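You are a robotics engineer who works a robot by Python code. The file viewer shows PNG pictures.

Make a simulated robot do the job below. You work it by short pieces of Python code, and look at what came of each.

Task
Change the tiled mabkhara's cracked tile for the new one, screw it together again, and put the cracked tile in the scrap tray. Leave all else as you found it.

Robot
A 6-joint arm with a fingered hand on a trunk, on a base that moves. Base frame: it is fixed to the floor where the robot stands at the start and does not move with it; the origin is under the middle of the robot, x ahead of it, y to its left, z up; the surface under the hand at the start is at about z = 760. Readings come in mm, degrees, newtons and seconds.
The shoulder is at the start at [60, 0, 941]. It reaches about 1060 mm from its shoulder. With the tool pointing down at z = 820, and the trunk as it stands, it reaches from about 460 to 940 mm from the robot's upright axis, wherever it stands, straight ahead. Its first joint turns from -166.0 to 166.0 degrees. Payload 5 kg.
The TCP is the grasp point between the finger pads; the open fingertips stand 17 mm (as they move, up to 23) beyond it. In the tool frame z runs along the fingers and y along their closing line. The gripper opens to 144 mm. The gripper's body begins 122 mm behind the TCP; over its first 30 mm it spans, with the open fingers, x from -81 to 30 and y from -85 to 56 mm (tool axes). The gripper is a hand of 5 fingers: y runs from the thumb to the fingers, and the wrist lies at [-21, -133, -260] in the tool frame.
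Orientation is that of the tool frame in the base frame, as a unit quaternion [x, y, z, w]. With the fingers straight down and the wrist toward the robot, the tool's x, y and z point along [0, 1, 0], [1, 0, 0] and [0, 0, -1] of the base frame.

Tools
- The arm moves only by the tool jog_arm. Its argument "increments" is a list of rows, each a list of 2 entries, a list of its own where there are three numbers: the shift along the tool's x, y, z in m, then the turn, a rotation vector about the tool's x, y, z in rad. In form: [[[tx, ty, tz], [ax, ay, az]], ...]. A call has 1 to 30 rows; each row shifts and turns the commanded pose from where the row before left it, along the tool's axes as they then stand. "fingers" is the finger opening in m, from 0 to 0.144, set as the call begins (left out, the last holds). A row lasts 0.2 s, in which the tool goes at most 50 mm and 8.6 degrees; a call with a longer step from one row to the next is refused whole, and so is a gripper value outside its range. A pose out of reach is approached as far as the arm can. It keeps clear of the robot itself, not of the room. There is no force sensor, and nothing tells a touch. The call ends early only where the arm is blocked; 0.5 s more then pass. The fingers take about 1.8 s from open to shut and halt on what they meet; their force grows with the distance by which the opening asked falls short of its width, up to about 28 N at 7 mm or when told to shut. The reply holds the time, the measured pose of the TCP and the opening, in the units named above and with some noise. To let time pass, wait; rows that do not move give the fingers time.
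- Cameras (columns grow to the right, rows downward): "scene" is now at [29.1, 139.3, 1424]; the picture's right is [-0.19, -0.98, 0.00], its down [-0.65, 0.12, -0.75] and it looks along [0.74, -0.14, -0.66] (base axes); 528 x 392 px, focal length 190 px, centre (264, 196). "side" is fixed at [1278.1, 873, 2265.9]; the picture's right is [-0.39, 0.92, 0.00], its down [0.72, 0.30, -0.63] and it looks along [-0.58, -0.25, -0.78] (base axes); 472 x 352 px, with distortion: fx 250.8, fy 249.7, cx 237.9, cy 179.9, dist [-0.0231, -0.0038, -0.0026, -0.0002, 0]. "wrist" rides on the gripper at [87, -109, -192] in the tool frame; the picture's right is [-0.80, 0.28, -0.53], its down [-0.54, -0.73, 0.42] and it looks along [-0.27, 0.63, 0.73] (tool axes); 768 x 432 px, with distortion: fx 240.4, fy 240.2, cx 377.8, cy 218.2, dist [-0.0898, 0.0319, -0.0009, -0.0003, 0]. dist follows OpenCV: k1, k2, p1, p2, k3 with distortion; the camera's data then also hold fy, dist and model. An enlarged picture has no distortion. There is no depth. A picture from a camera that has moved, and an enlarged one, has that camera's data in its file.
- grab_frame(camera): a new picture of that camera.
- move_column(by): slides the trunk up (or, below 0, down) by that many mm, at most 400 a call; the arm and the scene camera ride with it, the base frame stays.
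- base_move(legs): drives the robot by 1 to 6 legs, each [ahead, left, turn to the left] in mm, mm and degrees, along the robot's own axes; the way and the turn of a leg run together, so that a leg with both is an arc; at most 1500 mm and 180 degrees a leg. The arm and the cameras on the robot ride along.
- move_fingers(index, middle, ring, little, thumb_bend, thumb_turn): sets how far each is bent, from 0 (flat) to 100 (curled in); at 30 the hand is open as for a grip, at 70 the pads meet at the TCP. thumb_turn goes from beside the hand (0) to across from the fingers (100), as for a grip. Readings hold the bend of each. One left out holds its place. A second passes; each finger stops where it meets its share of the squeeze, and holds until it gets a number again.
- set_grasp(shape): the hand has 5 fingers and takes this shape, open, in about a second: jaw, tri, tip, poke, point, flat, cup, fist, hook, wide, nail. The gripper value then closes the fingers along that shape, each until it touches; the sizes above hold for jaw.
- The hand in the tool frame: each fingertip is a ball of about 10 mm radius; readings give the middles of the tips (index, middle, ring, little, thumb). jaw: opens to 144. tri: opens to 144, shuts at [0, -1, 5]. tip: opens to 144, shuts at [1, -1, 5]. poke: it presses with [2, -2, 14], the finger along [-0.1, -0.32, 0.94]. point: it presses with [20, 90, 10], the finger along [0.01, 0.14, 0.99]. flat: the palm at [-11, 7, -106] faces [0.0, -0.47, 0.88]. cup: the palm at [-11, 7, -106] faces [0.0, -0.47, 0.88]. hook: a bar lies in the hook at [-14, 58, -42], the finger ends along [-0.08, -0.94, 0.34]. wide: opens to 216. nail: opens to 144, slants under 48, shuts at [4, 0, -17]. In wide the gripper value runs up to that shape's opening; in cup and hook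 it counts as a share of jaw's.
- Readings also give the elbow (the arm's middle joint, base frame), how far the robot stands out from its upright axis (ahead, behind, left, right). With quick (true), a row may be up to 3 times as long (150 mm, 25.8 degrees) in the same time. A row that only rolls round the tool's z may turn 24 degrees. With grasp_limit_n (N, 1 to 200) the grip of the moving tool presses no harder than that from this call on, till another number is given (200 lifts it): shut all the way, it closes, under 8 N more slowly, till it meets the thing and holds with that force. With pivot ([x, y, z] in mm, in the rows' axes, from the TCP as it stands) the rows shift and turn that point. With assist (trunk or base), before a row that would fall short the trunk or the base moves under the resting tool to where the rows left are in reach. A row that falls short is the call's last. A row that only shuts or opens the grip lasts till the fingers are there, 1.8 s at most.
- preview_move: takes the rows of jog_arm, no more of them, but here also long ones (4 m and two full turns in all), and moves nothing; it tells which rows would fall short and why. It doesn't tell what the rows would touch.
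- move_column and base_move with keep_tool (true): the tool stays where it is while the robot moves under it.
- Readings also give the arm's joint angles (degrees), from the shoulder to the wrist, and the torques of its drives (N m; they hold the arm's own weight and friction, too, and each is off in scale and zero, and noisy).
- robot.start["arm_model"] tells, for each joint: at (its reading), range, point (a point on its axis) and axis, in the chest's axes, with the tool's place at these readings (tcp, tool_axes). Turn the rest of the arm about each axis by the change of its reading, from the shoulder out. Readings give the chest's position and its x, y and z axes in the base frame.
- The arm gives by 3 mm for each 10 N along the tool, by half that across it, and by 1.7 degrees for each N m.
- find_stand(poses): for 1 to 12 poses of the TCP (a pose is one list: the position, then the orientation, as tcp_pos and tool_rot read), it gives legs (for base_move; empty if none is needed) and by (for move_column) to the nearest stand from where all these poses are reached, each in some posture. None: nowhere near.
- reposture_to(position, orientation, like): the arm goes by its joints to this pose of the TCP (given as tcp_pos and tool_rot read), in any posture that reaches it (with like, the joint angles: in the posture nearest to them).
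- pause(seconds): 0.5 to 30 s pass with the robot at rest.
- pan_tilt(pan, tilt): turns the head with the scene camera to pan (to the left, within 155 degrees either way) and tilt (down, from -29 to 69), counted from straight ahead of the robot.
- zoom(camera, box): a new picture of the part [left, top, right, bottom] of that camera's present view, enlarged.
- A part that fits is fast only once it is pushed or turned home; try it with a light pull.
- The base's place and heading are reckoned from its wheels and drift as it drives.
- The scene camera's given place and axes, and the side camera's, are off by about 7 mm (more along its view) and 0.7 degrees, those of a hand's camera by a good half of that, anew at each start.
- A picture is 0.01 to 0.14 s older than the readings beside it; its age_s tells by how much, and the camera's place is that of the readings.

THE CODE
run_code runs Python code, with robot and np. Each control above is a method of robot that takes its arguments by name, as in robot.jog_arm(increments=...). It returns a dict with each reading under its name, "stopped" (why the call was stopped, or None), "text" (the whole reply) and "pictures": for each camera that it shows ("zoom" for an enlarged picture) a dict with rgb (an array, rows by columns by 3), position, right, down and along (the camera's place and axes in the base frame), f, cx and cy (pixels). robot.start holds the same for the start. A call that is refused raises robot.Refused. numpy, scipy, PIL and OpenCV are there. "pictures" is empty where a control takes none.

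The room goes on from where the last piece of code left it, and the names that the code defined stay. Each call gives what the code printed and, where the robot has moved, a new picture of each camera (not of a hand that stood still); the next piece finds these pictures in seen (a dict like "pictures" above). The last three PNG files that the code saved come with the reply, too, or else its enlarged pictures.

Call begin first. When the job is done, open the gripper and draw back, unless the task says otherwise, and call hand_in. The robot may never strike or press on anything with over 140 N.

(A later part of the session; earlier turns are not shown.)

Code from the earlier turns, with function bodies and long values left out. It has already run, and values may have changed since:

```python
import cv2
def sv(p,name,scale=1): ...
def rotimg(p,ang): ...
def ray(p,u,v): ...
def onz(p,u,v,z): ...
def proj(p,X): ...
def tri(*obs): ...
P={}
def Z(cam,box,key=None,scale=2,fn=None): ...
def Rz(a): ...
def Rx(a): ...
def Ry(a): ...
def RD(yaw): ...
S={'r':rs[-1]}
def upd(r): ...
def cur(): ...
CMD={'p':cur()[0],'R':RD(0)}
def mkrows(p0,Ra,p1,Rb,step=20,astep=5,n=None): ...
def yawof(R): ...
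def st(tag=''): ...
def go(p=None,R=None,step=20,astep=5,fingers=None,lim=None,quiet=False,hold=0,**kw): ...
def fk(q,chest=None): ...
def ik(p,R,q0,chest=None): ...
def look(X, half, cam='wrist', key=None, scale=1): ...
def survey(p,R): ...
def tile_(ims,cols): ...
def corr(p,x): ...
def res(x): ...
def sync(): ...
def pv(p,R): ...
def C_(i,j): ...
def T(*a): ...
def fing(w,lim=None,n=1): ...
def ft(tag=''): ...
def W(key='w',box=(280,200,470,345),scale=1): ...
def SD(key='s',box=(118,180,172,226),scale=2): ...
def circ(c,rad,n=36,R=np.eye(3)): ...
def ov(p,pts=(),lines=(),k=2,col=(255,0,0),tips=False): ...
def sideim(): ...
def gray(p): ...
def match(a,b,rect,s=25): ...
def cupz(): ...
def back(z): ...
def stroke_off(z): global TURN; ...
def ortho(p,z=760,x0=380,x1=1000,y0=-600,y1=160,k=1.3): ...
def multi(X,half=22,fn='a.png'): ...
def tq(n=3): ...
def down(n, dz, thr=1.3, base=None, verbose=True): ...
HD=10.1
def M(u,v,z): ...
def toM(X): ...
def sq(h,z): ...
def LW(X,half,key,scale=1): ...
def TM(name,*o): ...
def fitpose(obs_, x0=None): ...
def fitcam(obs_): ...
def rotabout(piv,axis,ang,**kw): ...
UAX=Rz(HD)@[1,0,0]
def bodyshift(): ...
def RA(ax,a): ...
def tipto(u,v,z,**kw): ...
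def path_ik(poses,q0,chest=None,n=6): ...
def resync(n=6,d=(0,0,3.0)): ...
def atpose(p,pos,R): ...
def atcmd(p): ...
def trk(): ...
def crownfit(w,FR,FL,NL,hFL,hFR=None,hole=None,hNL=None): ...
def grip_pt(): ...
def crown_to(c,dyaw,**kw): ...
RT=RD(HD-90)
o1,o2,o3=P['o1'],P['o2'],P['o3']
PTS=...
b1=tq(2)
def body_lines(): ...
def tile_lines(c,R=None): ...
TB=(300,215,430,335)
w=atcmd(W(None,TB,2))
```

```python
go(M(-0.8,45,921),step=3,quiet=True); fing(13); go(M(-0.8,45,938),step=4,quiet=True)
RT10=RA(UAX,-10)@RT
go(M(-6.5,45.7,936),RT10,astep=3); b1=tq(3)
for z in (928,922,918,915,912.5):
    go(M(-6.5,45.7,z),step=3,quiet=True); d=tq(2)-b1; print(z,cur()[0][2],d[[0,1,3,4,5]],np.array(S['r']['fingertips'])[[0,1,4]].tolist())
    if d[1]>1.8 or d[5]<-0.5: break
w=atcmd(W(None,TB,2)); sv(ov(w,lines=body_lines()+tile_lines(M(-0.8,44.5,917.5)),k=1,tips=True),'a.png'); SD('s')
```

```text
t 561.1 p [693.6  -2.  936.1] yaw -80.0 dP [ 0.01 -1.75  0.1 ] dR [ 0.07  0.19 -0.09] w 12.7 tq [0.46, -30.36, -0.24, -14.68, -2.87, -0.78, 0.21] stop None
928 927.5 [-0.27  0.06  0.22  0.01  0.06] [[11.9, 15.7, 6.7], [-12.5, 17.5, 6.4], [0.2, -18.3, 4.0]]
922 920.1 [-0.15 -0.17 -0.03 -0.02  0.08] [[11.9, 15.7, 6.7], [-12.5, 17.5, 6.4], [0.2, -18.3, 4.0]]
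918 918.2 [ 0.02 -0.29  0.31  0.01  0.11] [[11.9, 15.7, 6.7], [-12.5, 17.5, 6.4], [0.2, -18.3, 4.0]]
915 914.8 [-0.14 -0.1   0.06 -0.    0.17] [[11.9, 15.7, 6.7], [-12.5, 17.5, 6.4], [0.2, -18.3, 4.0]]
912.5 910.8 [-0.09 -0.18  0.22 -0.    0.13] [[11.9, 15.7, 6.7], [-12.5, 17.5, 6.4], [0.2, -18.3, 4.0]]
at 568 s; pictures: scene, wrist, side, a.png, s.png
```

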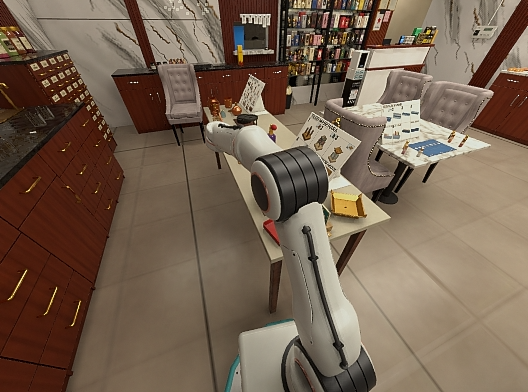

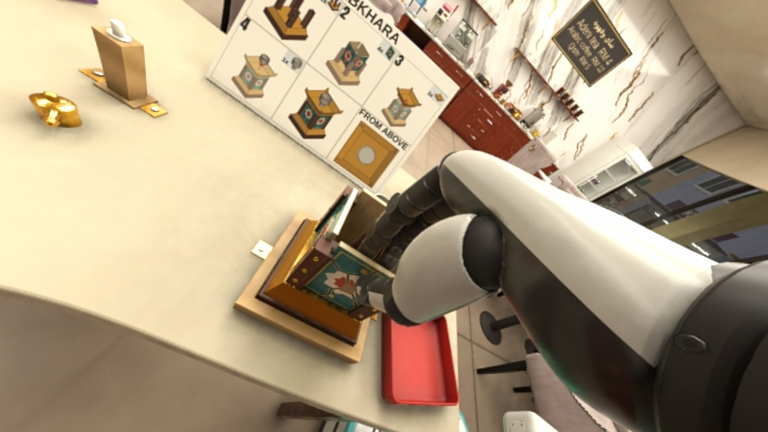

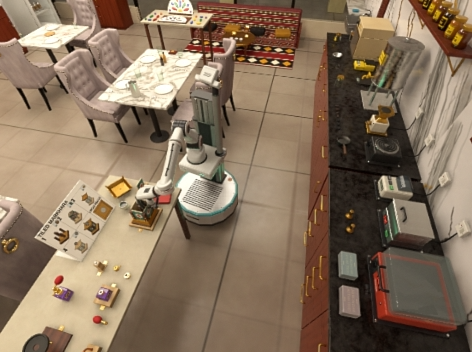

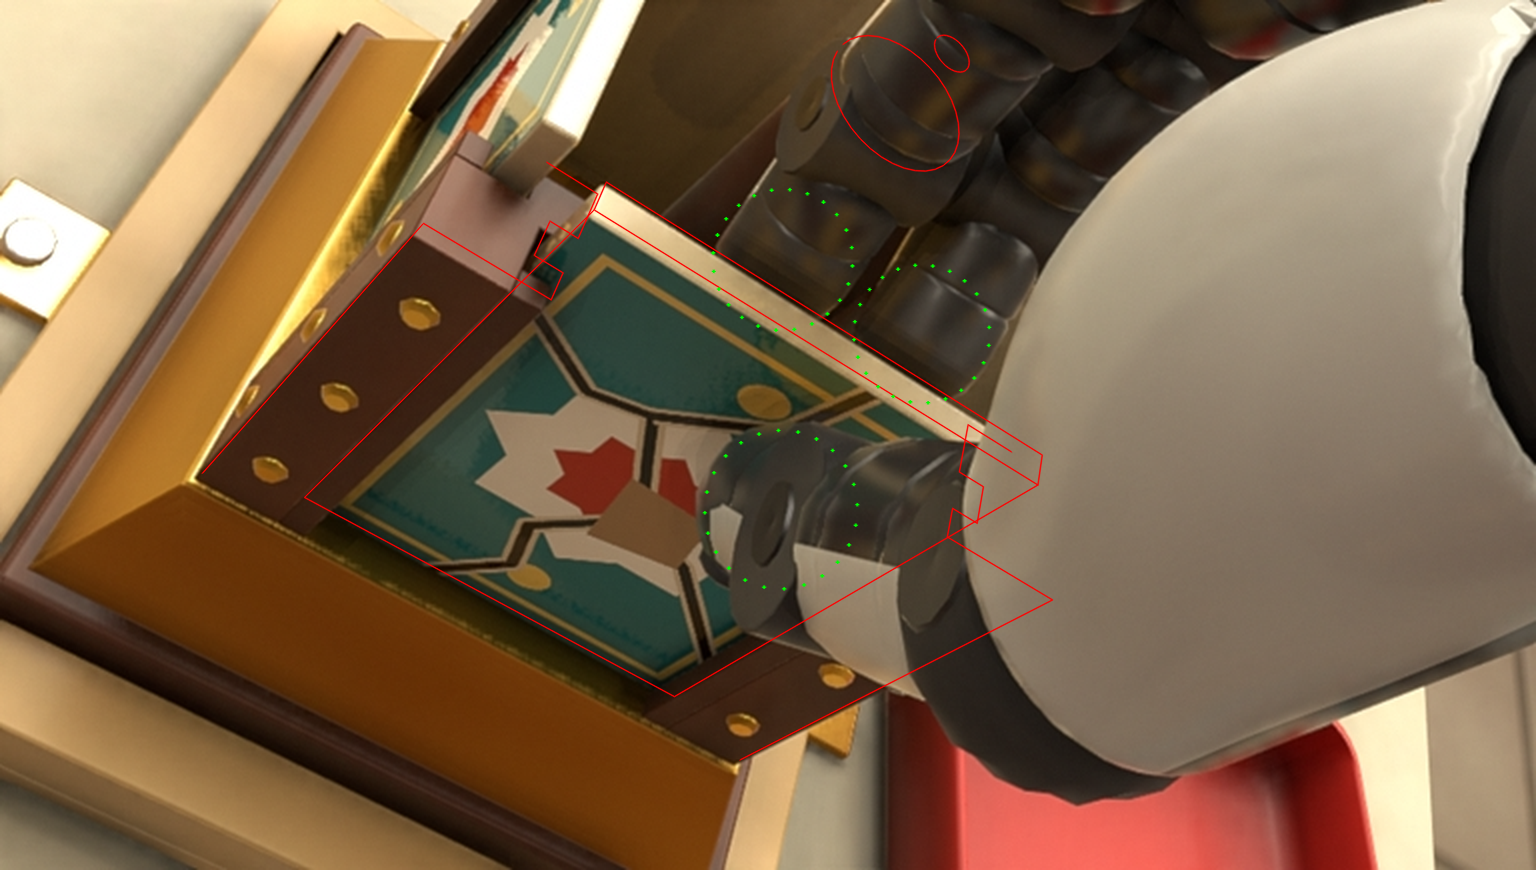

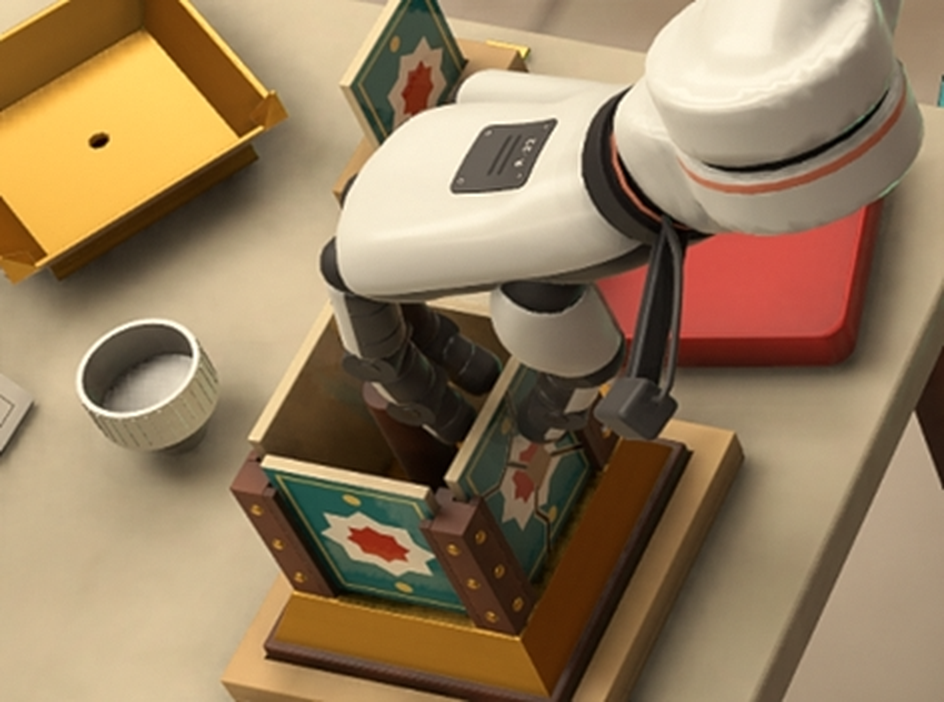

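```python
fing(8); fing(0,lim=200); upd(robot.pause(seconds=0.5)); ft(); print((tq(2)-b1)[[0,1,3,4,5]])
ref=SD(None)
def bod(): return match(ref,SD(None),(225,500,330,680),s=20)[0].round(1)
def up(n,dz):
    for i in range(n):
        go(CMD['p']+[0,0,dz],step=3,quiet=True); d=tq(2)-b1; a=bod(); print(round(CMD['p'][2],1),toM(cur()[0]),d[[0,1,3,4,5]],a,S['r']['width'])
        if np.abs(a).max()>1.2 or d[1]<-5: print('resists'); return False
    return True
if up(3,6):
    rotabout(grip_pt(),UAX,10,astep=2,quiet=True); b1=tq(2); print(toM(CMD['p']),bod())
    up(3,10)
ft(); w=atcmd(W(None,TB,2)); sv(ov(w,lines=body_lines(),k=1,tips=True),'a.png'); SD('s')
```

```text
w 5.6 bend [70.0, 70.0, 100.0, 100.0, 69.0, 100.0] tips [[10.5, 11.2, 5.1], [-11.5, 11.1, 3.6], [-35.9, -5.9, -92.4], [-51.9, -8.2, -99.4], [-0.6, -10.4, 3.3]]
[ 0.49 -0.56 -0.02 -0.21  0.2 ]
918.5 [ -7.86  44.26 917.7 ] [ 0.28 -0.5  -0.01 -0.32  0.08] [-0.  0.] 5.5
924.5 [ -7.88  45.28 923.6 ] [ 0.29 -0.32 -0.16 -0.11  0.35] [ 0. -0.] 5.2
930.5 [ -6.89  44.6  930.4 ] [ 0.64 -0.86 -0.4  -0.31  0.05] [ 0. -0.] 5.2
[ -6.5   45.02 930.73] [ 0. -0.]
940.7 [ -7.52  43.29 940.2 ] [ 0.21 -0.18 -0.32 -0.16 -0.19] [ 0. -0.] 5.0
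950.7 [ -6.8   45.09 949.5 ] [-0.03  0.07 -0.05 -0.13 -0.22] [ 0. -0.] 4.9
960.7 [ -6.19  43.36 959.8 ] [ 0.13 -0.4   0.09 -0.22 -0.34] [ 0. -0.] 4.9
 w 4.9 bend [70.0, 70.0, 100.0, 100.0, 69.0, 100.0] tips [[10.9, 11.8, 5.3], [-12.3, 11.0, 4.6], [-35.9, -5.9, -92.4], [-51.9, -8.2, -99.4], [0.6, -10.6, 2.4]]
at 581 s; pictures: scene, wrist, side, a.png, s.png
```

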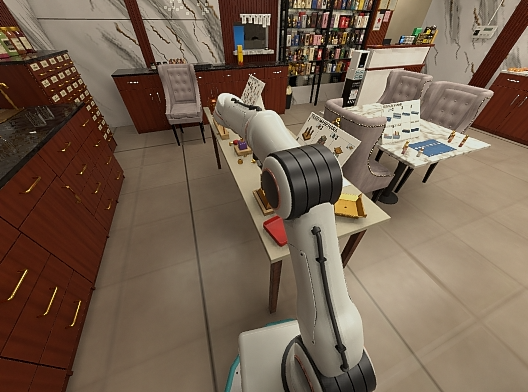

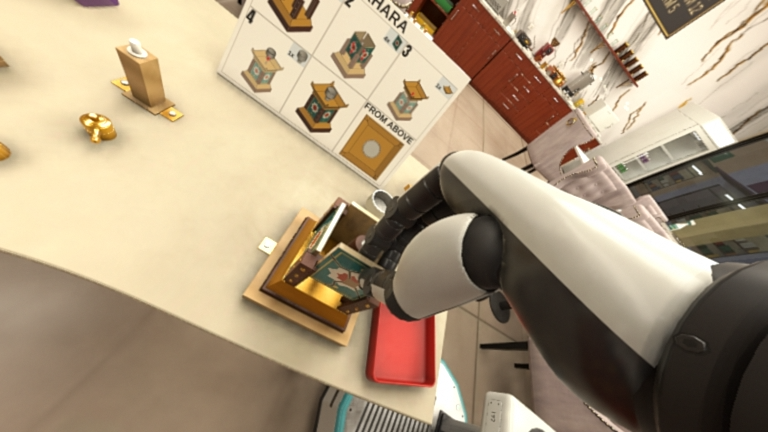

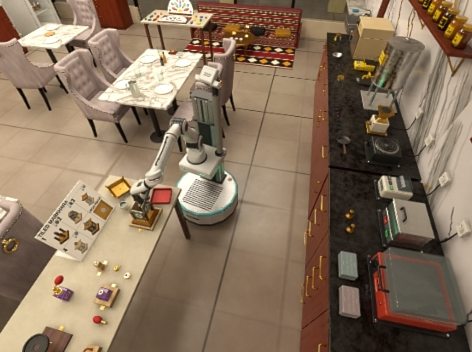

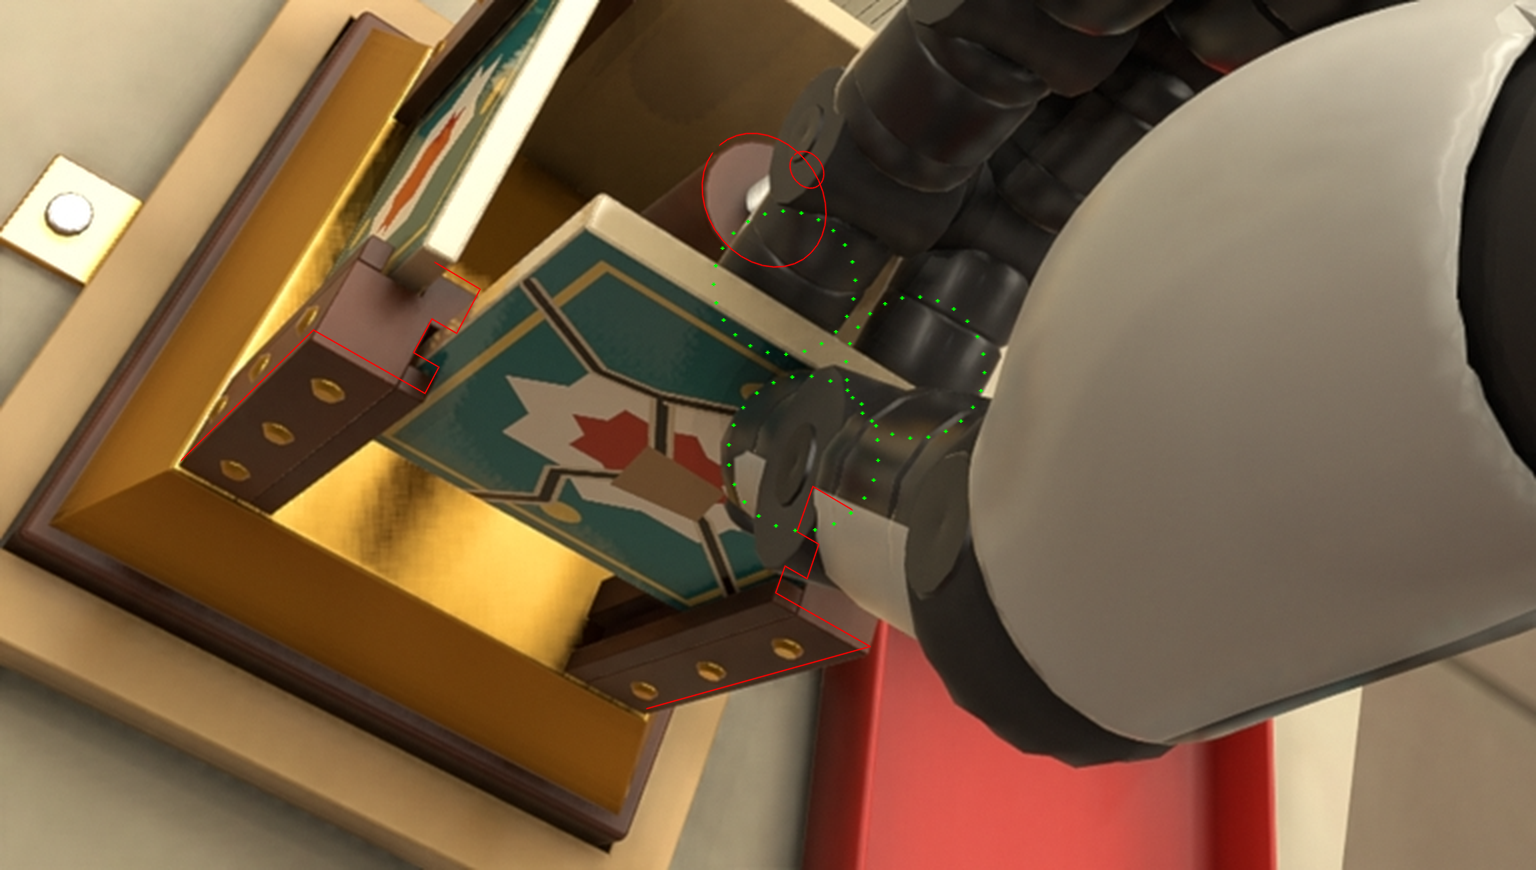

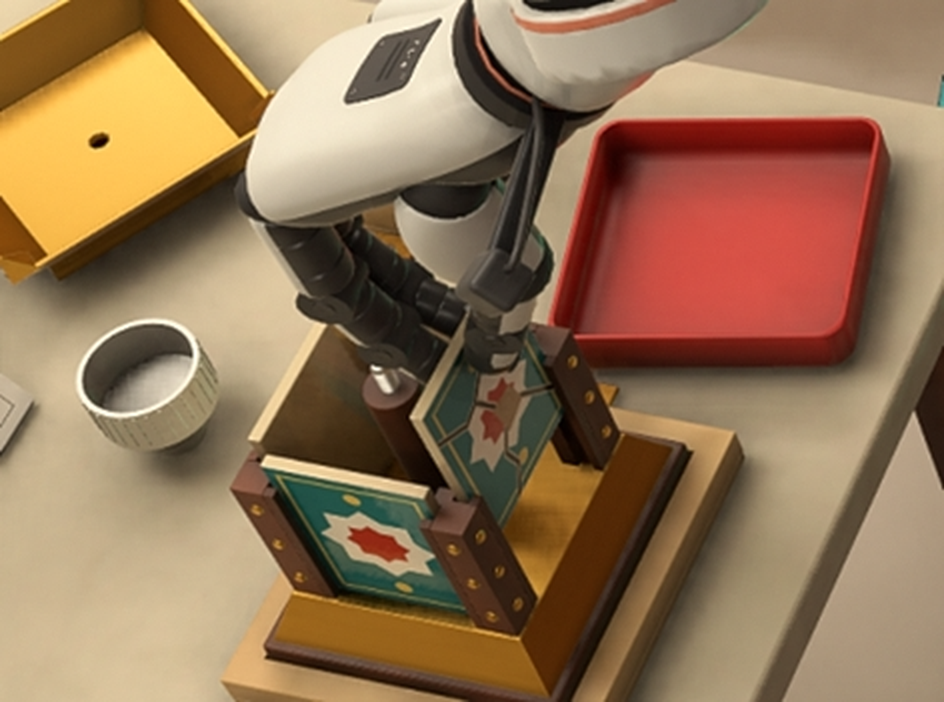

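```python
TB2=(290,235,390,335)
up(3,10)
go(M(-6.5,45,996),quiet=True); P['mouth0']=atcmd(W(None,TB2,2)); P['mouth0s']=SD(None); sv(ov(P['mouth0'],lines=body_lines(),k=1),'a.png')
up(2,4)
P['mouth1']=atcmd(W(None,TB2,2)); P['mouth1s']=SD('s'); sv(ov(P['mouth1'],lines=body_lines(),k=1),'b.png'); ft()
```

```text
970.7 [ -7.14  44.34 969.5 ] [ 0.29 -0.64  0.01 -0.23 -0.46] [ 0.1 -0. ] 4.9
980.7 [ -6.97  44.71 979.9 ] [ 0.33 -0.08 -0.28 -0.21 -0.44] [ 0.1 -0. ] 5.1
990.7 [ -7.41  43.37 989.8 ] [ 0.49 -0.17 -0.4  -0.3  -0.49] [ 0.1 -0. ] 4.9
1000.0 [ -6.72  44.37 998.8 ] [ 0.73 -0.23  0.08 -0.46 -0.61] [ 0.1 -0. ] 5.2
1004.0 [  -7.14   45.46 1003.  ] [ 0.82 -0.44 -0.06 -0.46 -0.61] [ 0.1 -0. ] 5.2
 w 5.2 bend [70.0, 70.0, 100.0, 100.0, 69.0, 100.0] tips [[10.9, 11.8, 5.3], [-12.3, 11.0, 4.6], [-35.9, -5.9, -92.4], [-51.9, -8.2, -99.4], [0.6, -10.6, 2.4]]
at 590 s; pictures: scene, wrist, side, a.png, s.png, b.png
```

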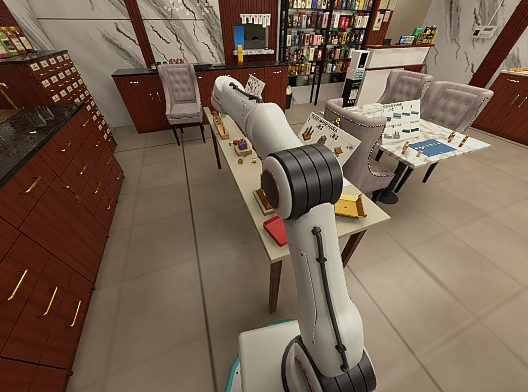

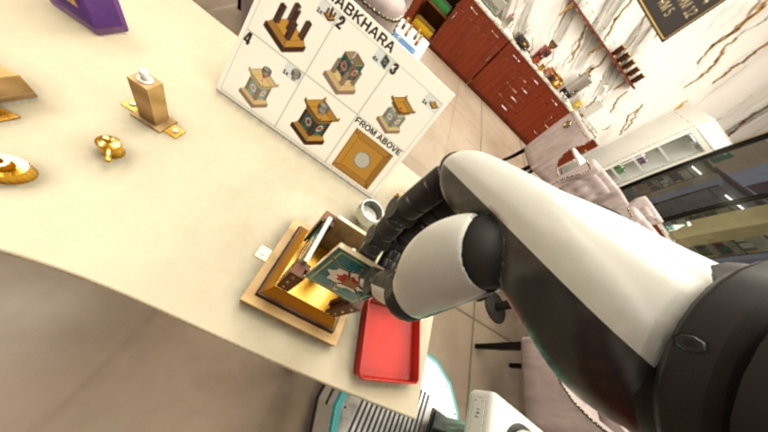

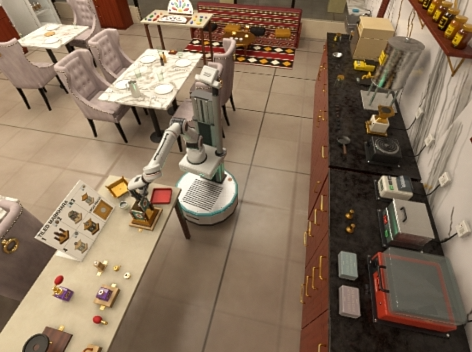

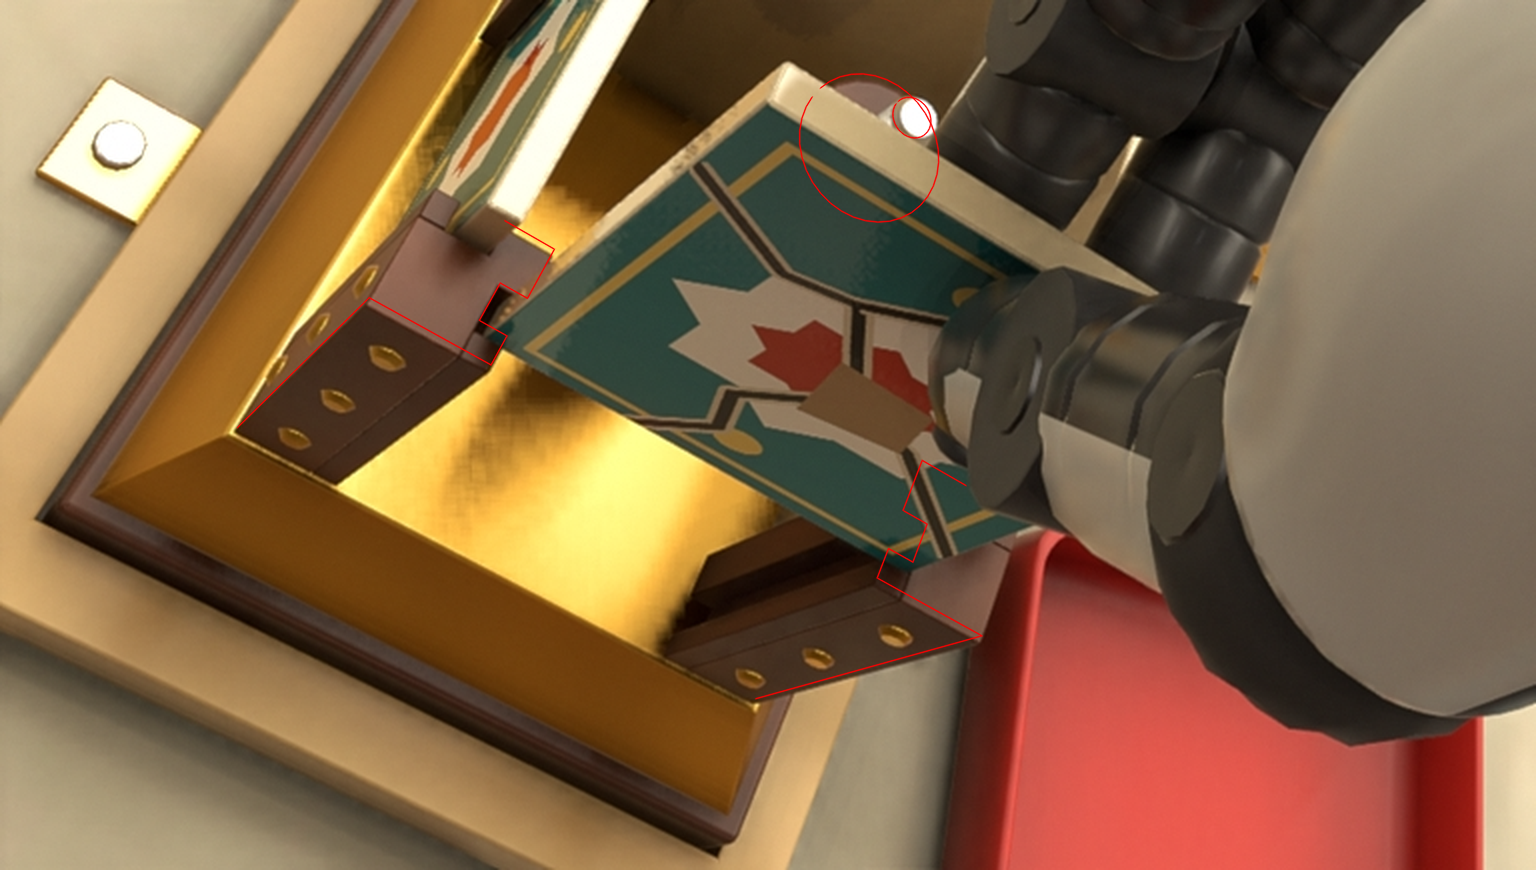

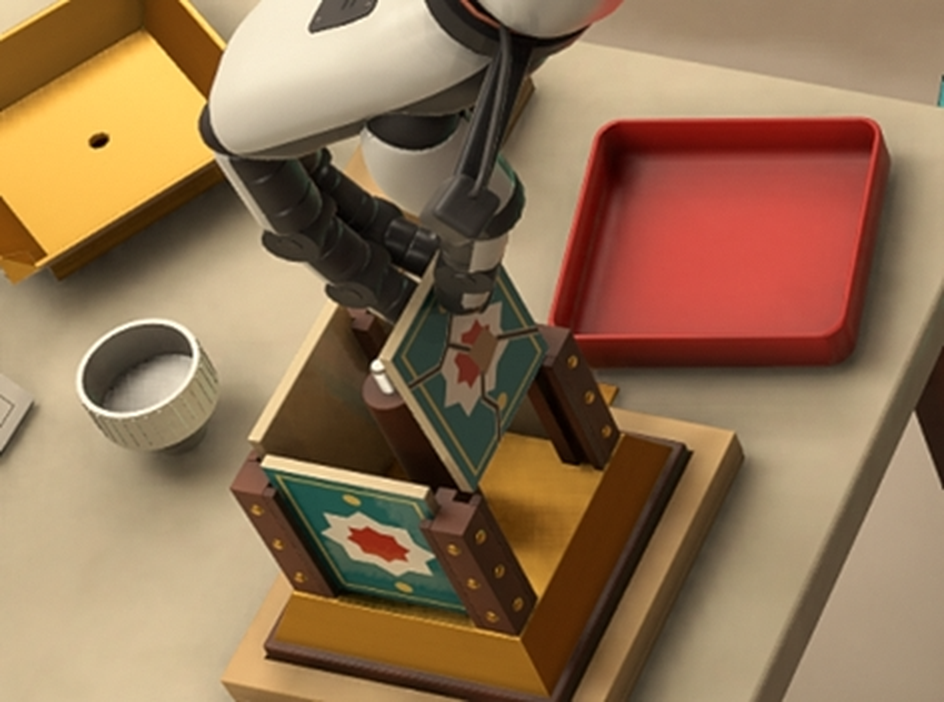

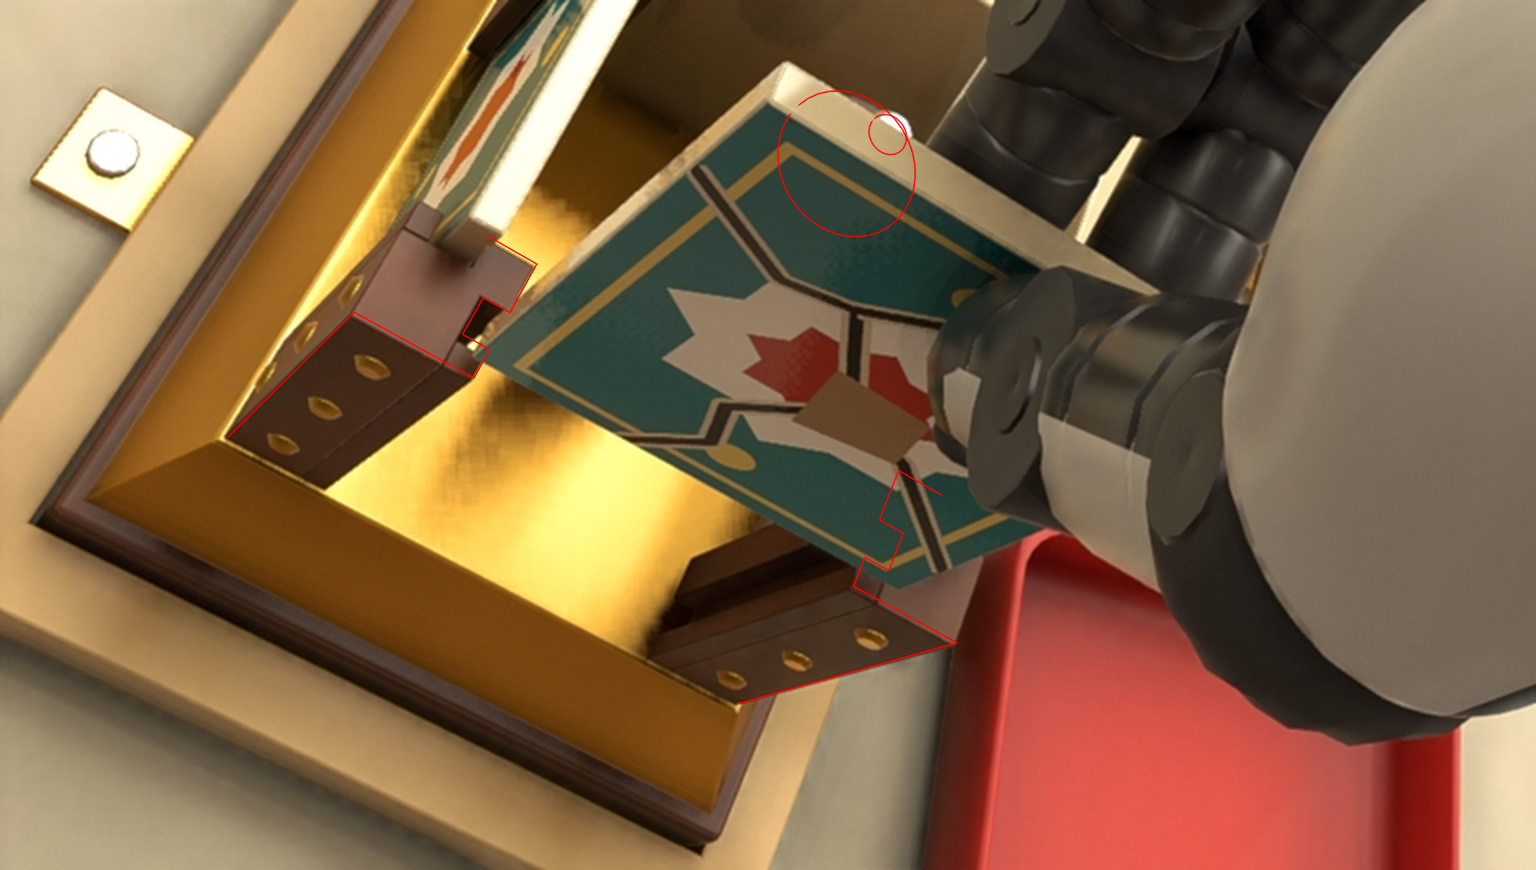

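```python
go(M(-6.5,50,1035),step=6)
def ortho2(p,z,x0,x1,y0,y1,k=3,g=20):
    xs=np.arange(x1,x0,-1/k);ys=np.arange(y1,y0,-1/k)
    X,Y=np.meshgrid(xs,ys,indexing='ij');uv=proj(p,np.c_[X.ravel(),Y.ravel(),np.full(X.size,z)]).reshape(*X.shape,2).astype(np.float32)
    return cv2.remap(p['rgb'],uv[...,0],uv[...,1],cv2.INTER_CUBIC)
def redmask(im):
    im=im.astype(int);return (im[...,0]>1.6*im[...,1])&(im[...,0]>1.6*im[...,2])&(im[...,0]>60)&(im[...,1]<1.35*im[...,2]+8)
for z in (778,782,786):
  for i in (0,6,8,11):
    im=ortho2(C_(i,1),z,410,620,-150,70); m=redmask(im).astype(np.uint8)
    cs,_=cv2.findContours(m,cv2.RETR_EXTERNAL,cv2.CHAIN_APPROX_NONE); c=max(cs,key=cv2.contourArea); (u,v),(a,b),ang=cv2.minAreaRect(c)
    print(z,i,round(620-v/3,1),round(70-u/3,1),round(a/3,1),round(b/3,1),round(ang,1))
sv(tile_([ortho2(C_(i,1),782,410,620,-150,70) for i in (6,11)],2),'a.png')
```

```text
t 591.3 p [ 693.     4.3 1035.5] yaw -79.8 dP [0.17 0.31 0.5 ] dR [-0.13  0.22  0.11] w 5.2 tq [0.74, -29.64, -0.54, -15.67, -2.72, -1.21, 0.15] stop None
778 0 519.0 -44.1 133.6 143.5 66.7
778 6 518.5 -43.8 133.6 143.4 66.7
778 8 517.3 -42.2 133.5 147.5 66.6
778 11 516.0 -44.3 135.1 143.5 66.7
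782 0 518.7 -43.9 132.3 142.3 66.7
782 6 518.3 -44.1 132.6 142.2 66.6
782 8 517.6 -43.6 132.4 146.3 66.6
782 11 516.8 -43.9 133.9 142.4 66.7
786 0 518.5 -43.6 131.2 141.2 66.7
786 6 518.0 -44.5 131.4 141.0 66.6
786 8 517.9 -45.0 131.4 145.2 66.6
786 11 517.7 -43.4 132.9 141.3 66.7
at 591 s; pictures: scene, wrist, side, a.png
```

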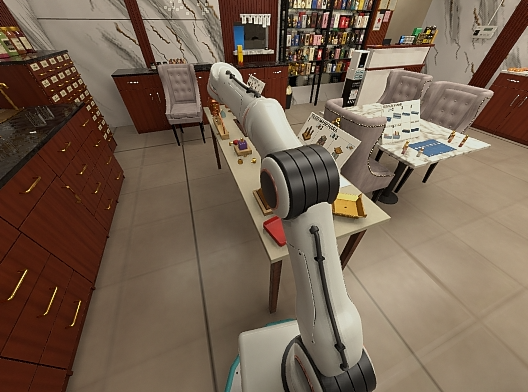

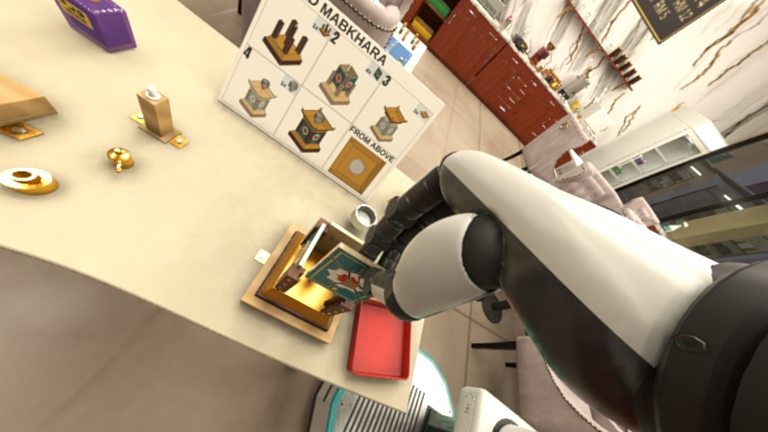

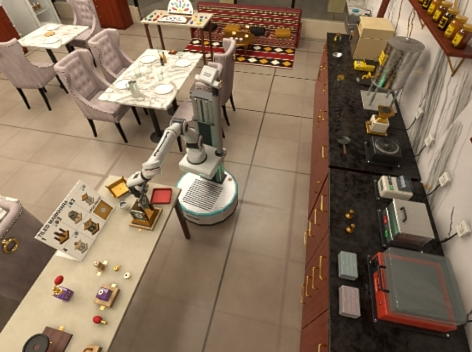

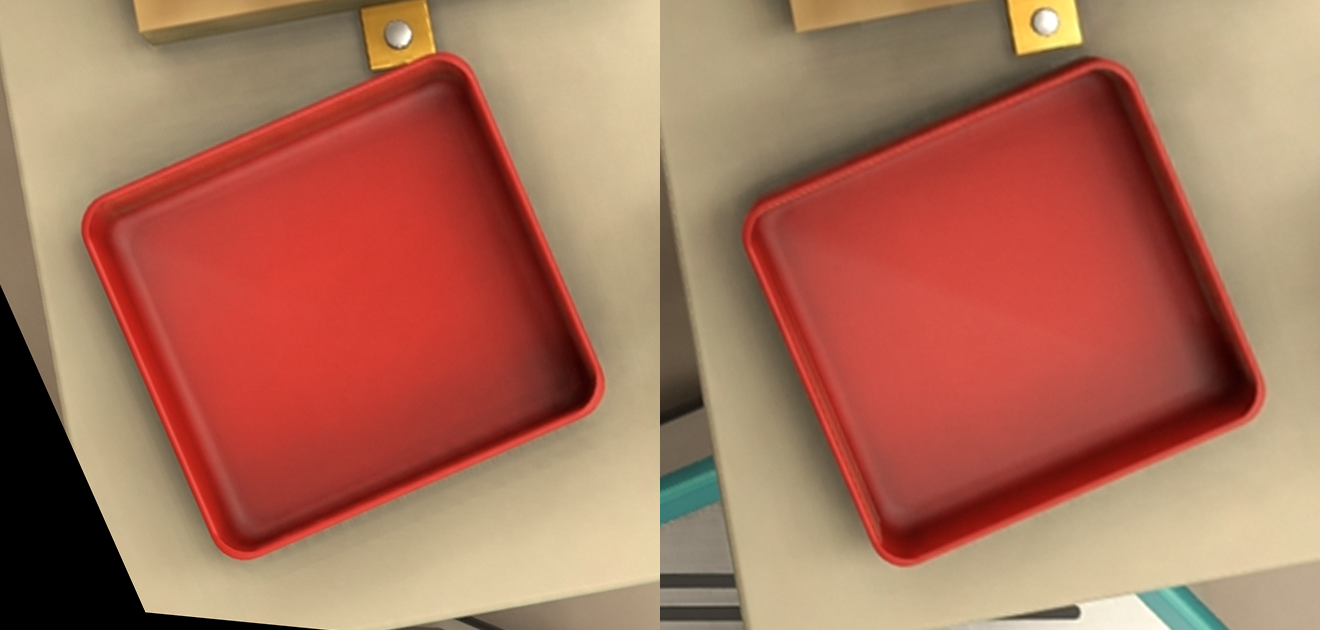

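```python
TA=Rz(23.3)@[1,0,0];TBv=Rz(23.3)@[0,1,0];TC=np.array([518,-43.8,0.])
RY=RD(23.3-90)
p0=TC-6*TA-56*TBv
go(M(-60,50,1035),step=12,quiet=True)
go(np.r_[p0[:2],1030],RY,step=12,astep=2); print(pv(TC-6*TA+32*TBv+[0,0,808],RA(TA,-45)@RY))
go(np.r_[p0[:2],885],step=12); go(np.r_[p0[:2],864],step=4); b0=tq(3)
down(8,1.5,thr=0.7,base=b0); ft()
W('w',(270,215,430,380),2); multi([518,-60,800],30,'b.png')
```

```text
t 596.2 p [ 534.6  -97.  1031.5] yaw -66.8 dP [-0.04  0.61  1.5 ] dR [ 0.07  0.25 -0.12] w 5.2 tq [-0.23, -16.2, -0.23, -17.28, -2.52, -1.31, 0.1] stop None
every row is in reach
fingertips at the last pose, as now bent (base frame): [[514.0, -23.0, 813.0], [493.0, -32.0, 814.0], [439.0, 33.0, 870.0], [422.0, 32.0, 874.0], [497.0, -12.0, 799.0]]
 t 599.2 p [531.8 -98.5 885.5] yaw -66.8 dP [-2.84 -0.89  0.5 ] dR [ 0.07  0.25 -0.12] w 4.6 tq [0.16, -18.26, -0.19, -16.03, -2.22, -0.62, 0.1] stop None
 t 600.9 p [532.2 -97.6 864.1] yaw -66.8 dP [-2.44  0.01  0.1 ] dR [ 0.07  0.25 -0.12] w 4.6 tq [0.32, -17.95, -0.03, -15.5, -2.11, -0.75, 0.13] stop None
cmd 862.5 [533.5 -98.4 862. ] dq [-0.05 -0.11  0.17 -0.04  0.03] 4.6
cmd 861.0 [533.6 -97.7 860.5] dq [ 0.13 -0.16  0.11 -0.05  0.08] 4.6
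cmd 859.5 [533.6 -98.4 860.2] dq [0.14 0.73 1.34 0.29 0.23] 4.7
cmd 858.0 [534.1 -98.8 859.5] dq [0.4  2.46 1.99 0.54 0.21] 4.7
contact
 w 4.7 bend [70.0, 70.0, 100.0, 100.0, 69.0, 100.0] tips [[11.6, 10.1, 5.8], [-13.4, 10.7, 3.2], [-35.9, -5.9, -92.4], [-51.9, -8.2, -99.4], [0.9, -10.1, 2.8]]
at 607 s; pictures: scene, wrist, side, w.png, b.png
```

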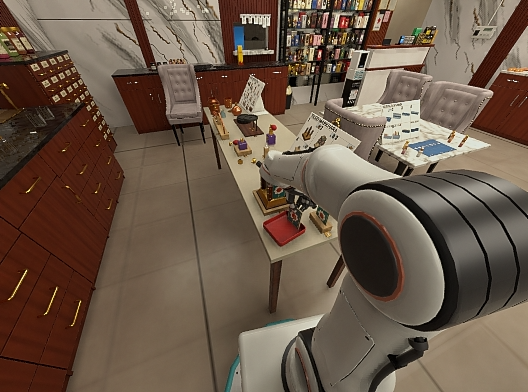

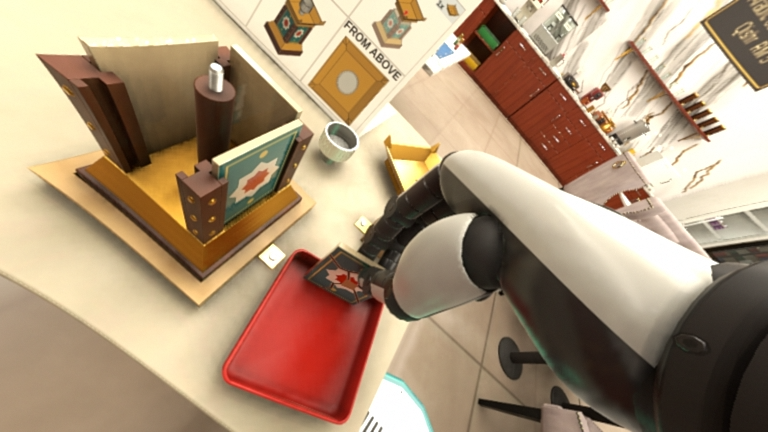

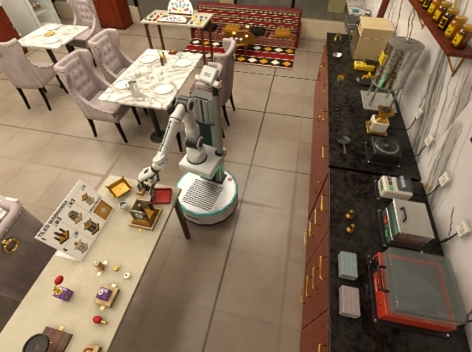

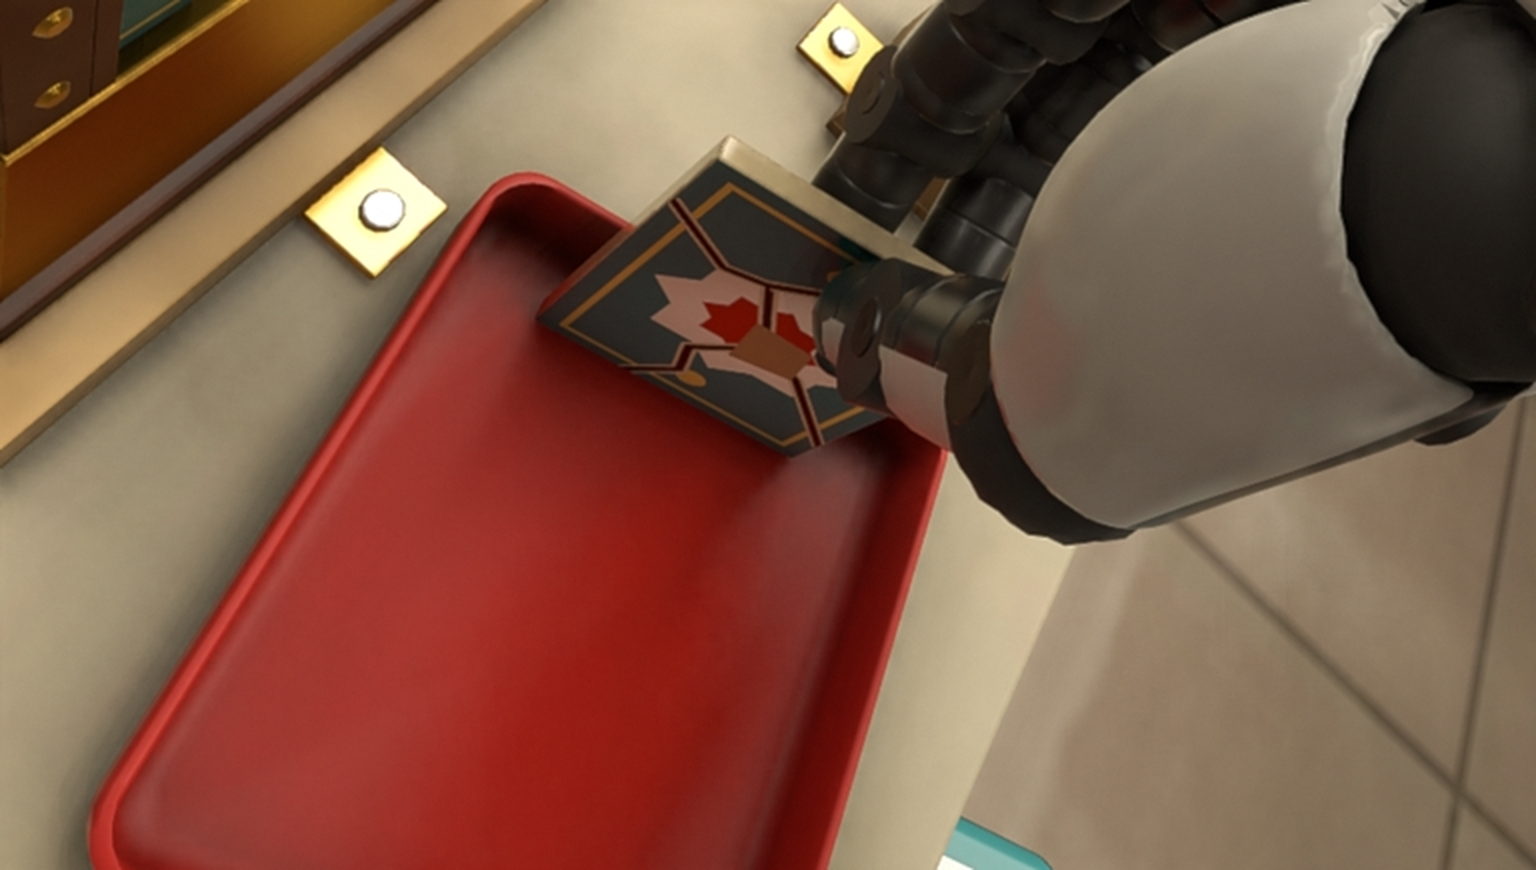

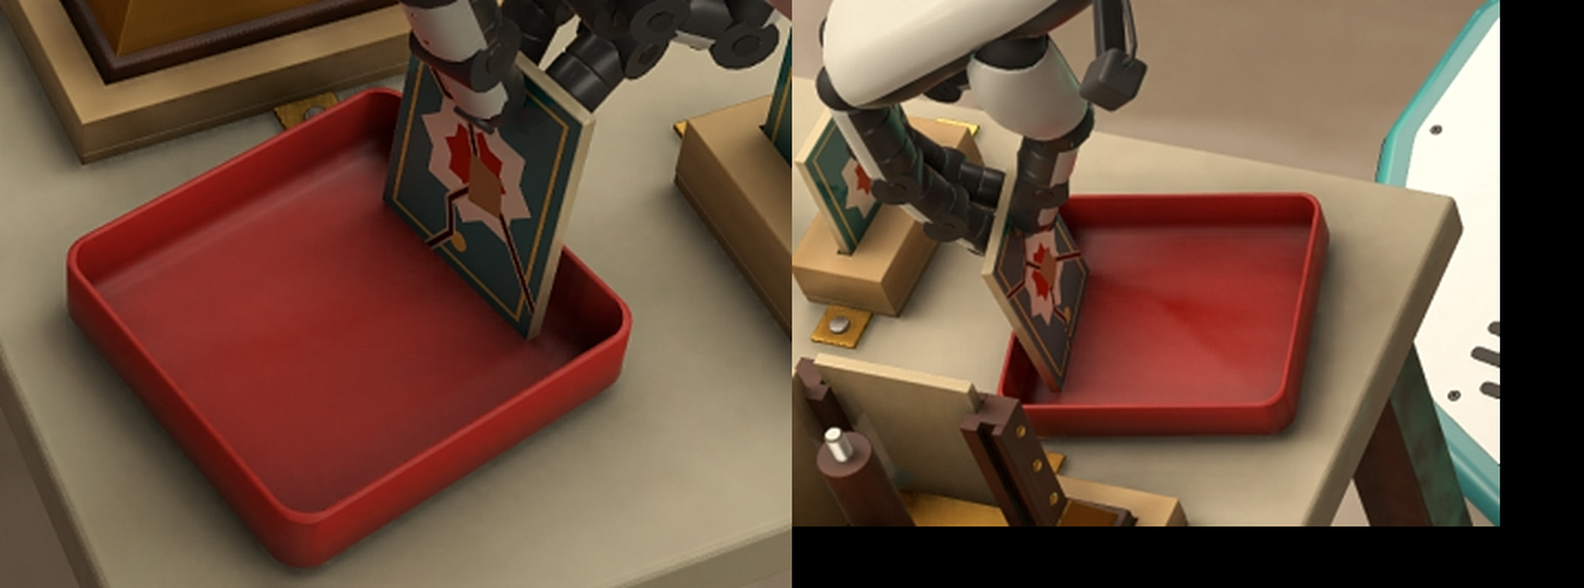

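```python
gp_t=np.array([0,0.5,4.0])
def lean(phi,t,pb=-52,pz=764.7):
    g=TC-6*TA+pb*TBv+[0,0,pz]+RA(TA,-phi)@(-5*TBv+np.array([0,0,91.3]))
    R=RA(TA,-t)@RY; go(g-R@gp_t,R,step=5,astep=3,quiet=True)
    print(phi,t,CMD['p'],cur()[0]-CMD['p'],S['r']['width'],S['r']['joint torques'])
for phi,t in ((10,10),(20,19),(30,27),(40,34),(50,40),(57,43),(62,45)):
    lean(phi,t)
    if S['r']['width']<2 or np.linalg.norm(cur()[0]-CMD['p'])>6: break
ft(); W('w',(270,190,450,380),2); multi([505,-20,790],34,'b.png')
```

```text
10 10 [528.26 -82.8  859.33] [ 0.24 -1.    0.97] 4.9 [0.81, -15.79, -0.24, -14.32, -2.24, -0.12, 0.23]
20 19 [521.86 -67.94 855.82] [-0.36 -0.16  0.48] 5.0 [0.18, -14.77, -0.29, -11.86, -2.12, 0.35, 0.19]
30 27 [515.82 -53.91 849.61] [0.98 0.21 1.49] 4.9 [-0.12, -15.28, -0.31, -11.19, -2.38, 0.82, 0.23]
40 34 [510.31 -41.11 840.89] [-0.81 -0.79  1.61] 4.9 [0.01, -17.04, -0.69, -9.81, -1.96, 0.96, 0.21]
50 40 [505.5  -29.94 829.96] [-1.4  -0.66  1.44] 4.9 [0.74, -17.95, -0.33, -9.07, -1.79, 1.1, 0.06]
57 43 [502.62 -23.27 821.2 ] [-0.12  0.17  1.1 ] 4.7 [0.51, -18.97, -0.12, -8.24, -1.43, 1.18, 0.08]
62 45 [500.84 -19.13 814.45] [0.16 0.23 0.75] 4.6 [0.06, -18.8, -0.02, -6.99, -1.32, 1.48, 0.03]
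 w 4.6 bend [70.0, 70.0, 100.0, 100.0, 69.0, 100.0] tips [[11.4, 10.2, 5.7], [-13.3, 10.0, 4.2], [-35.9, -5.9, -92.4], [-51.9, -8.2, -99.4], [0.7, -12.1, 4.2]]
at 615 s; pictures: scene, wrist, side, w.png, b.png
```

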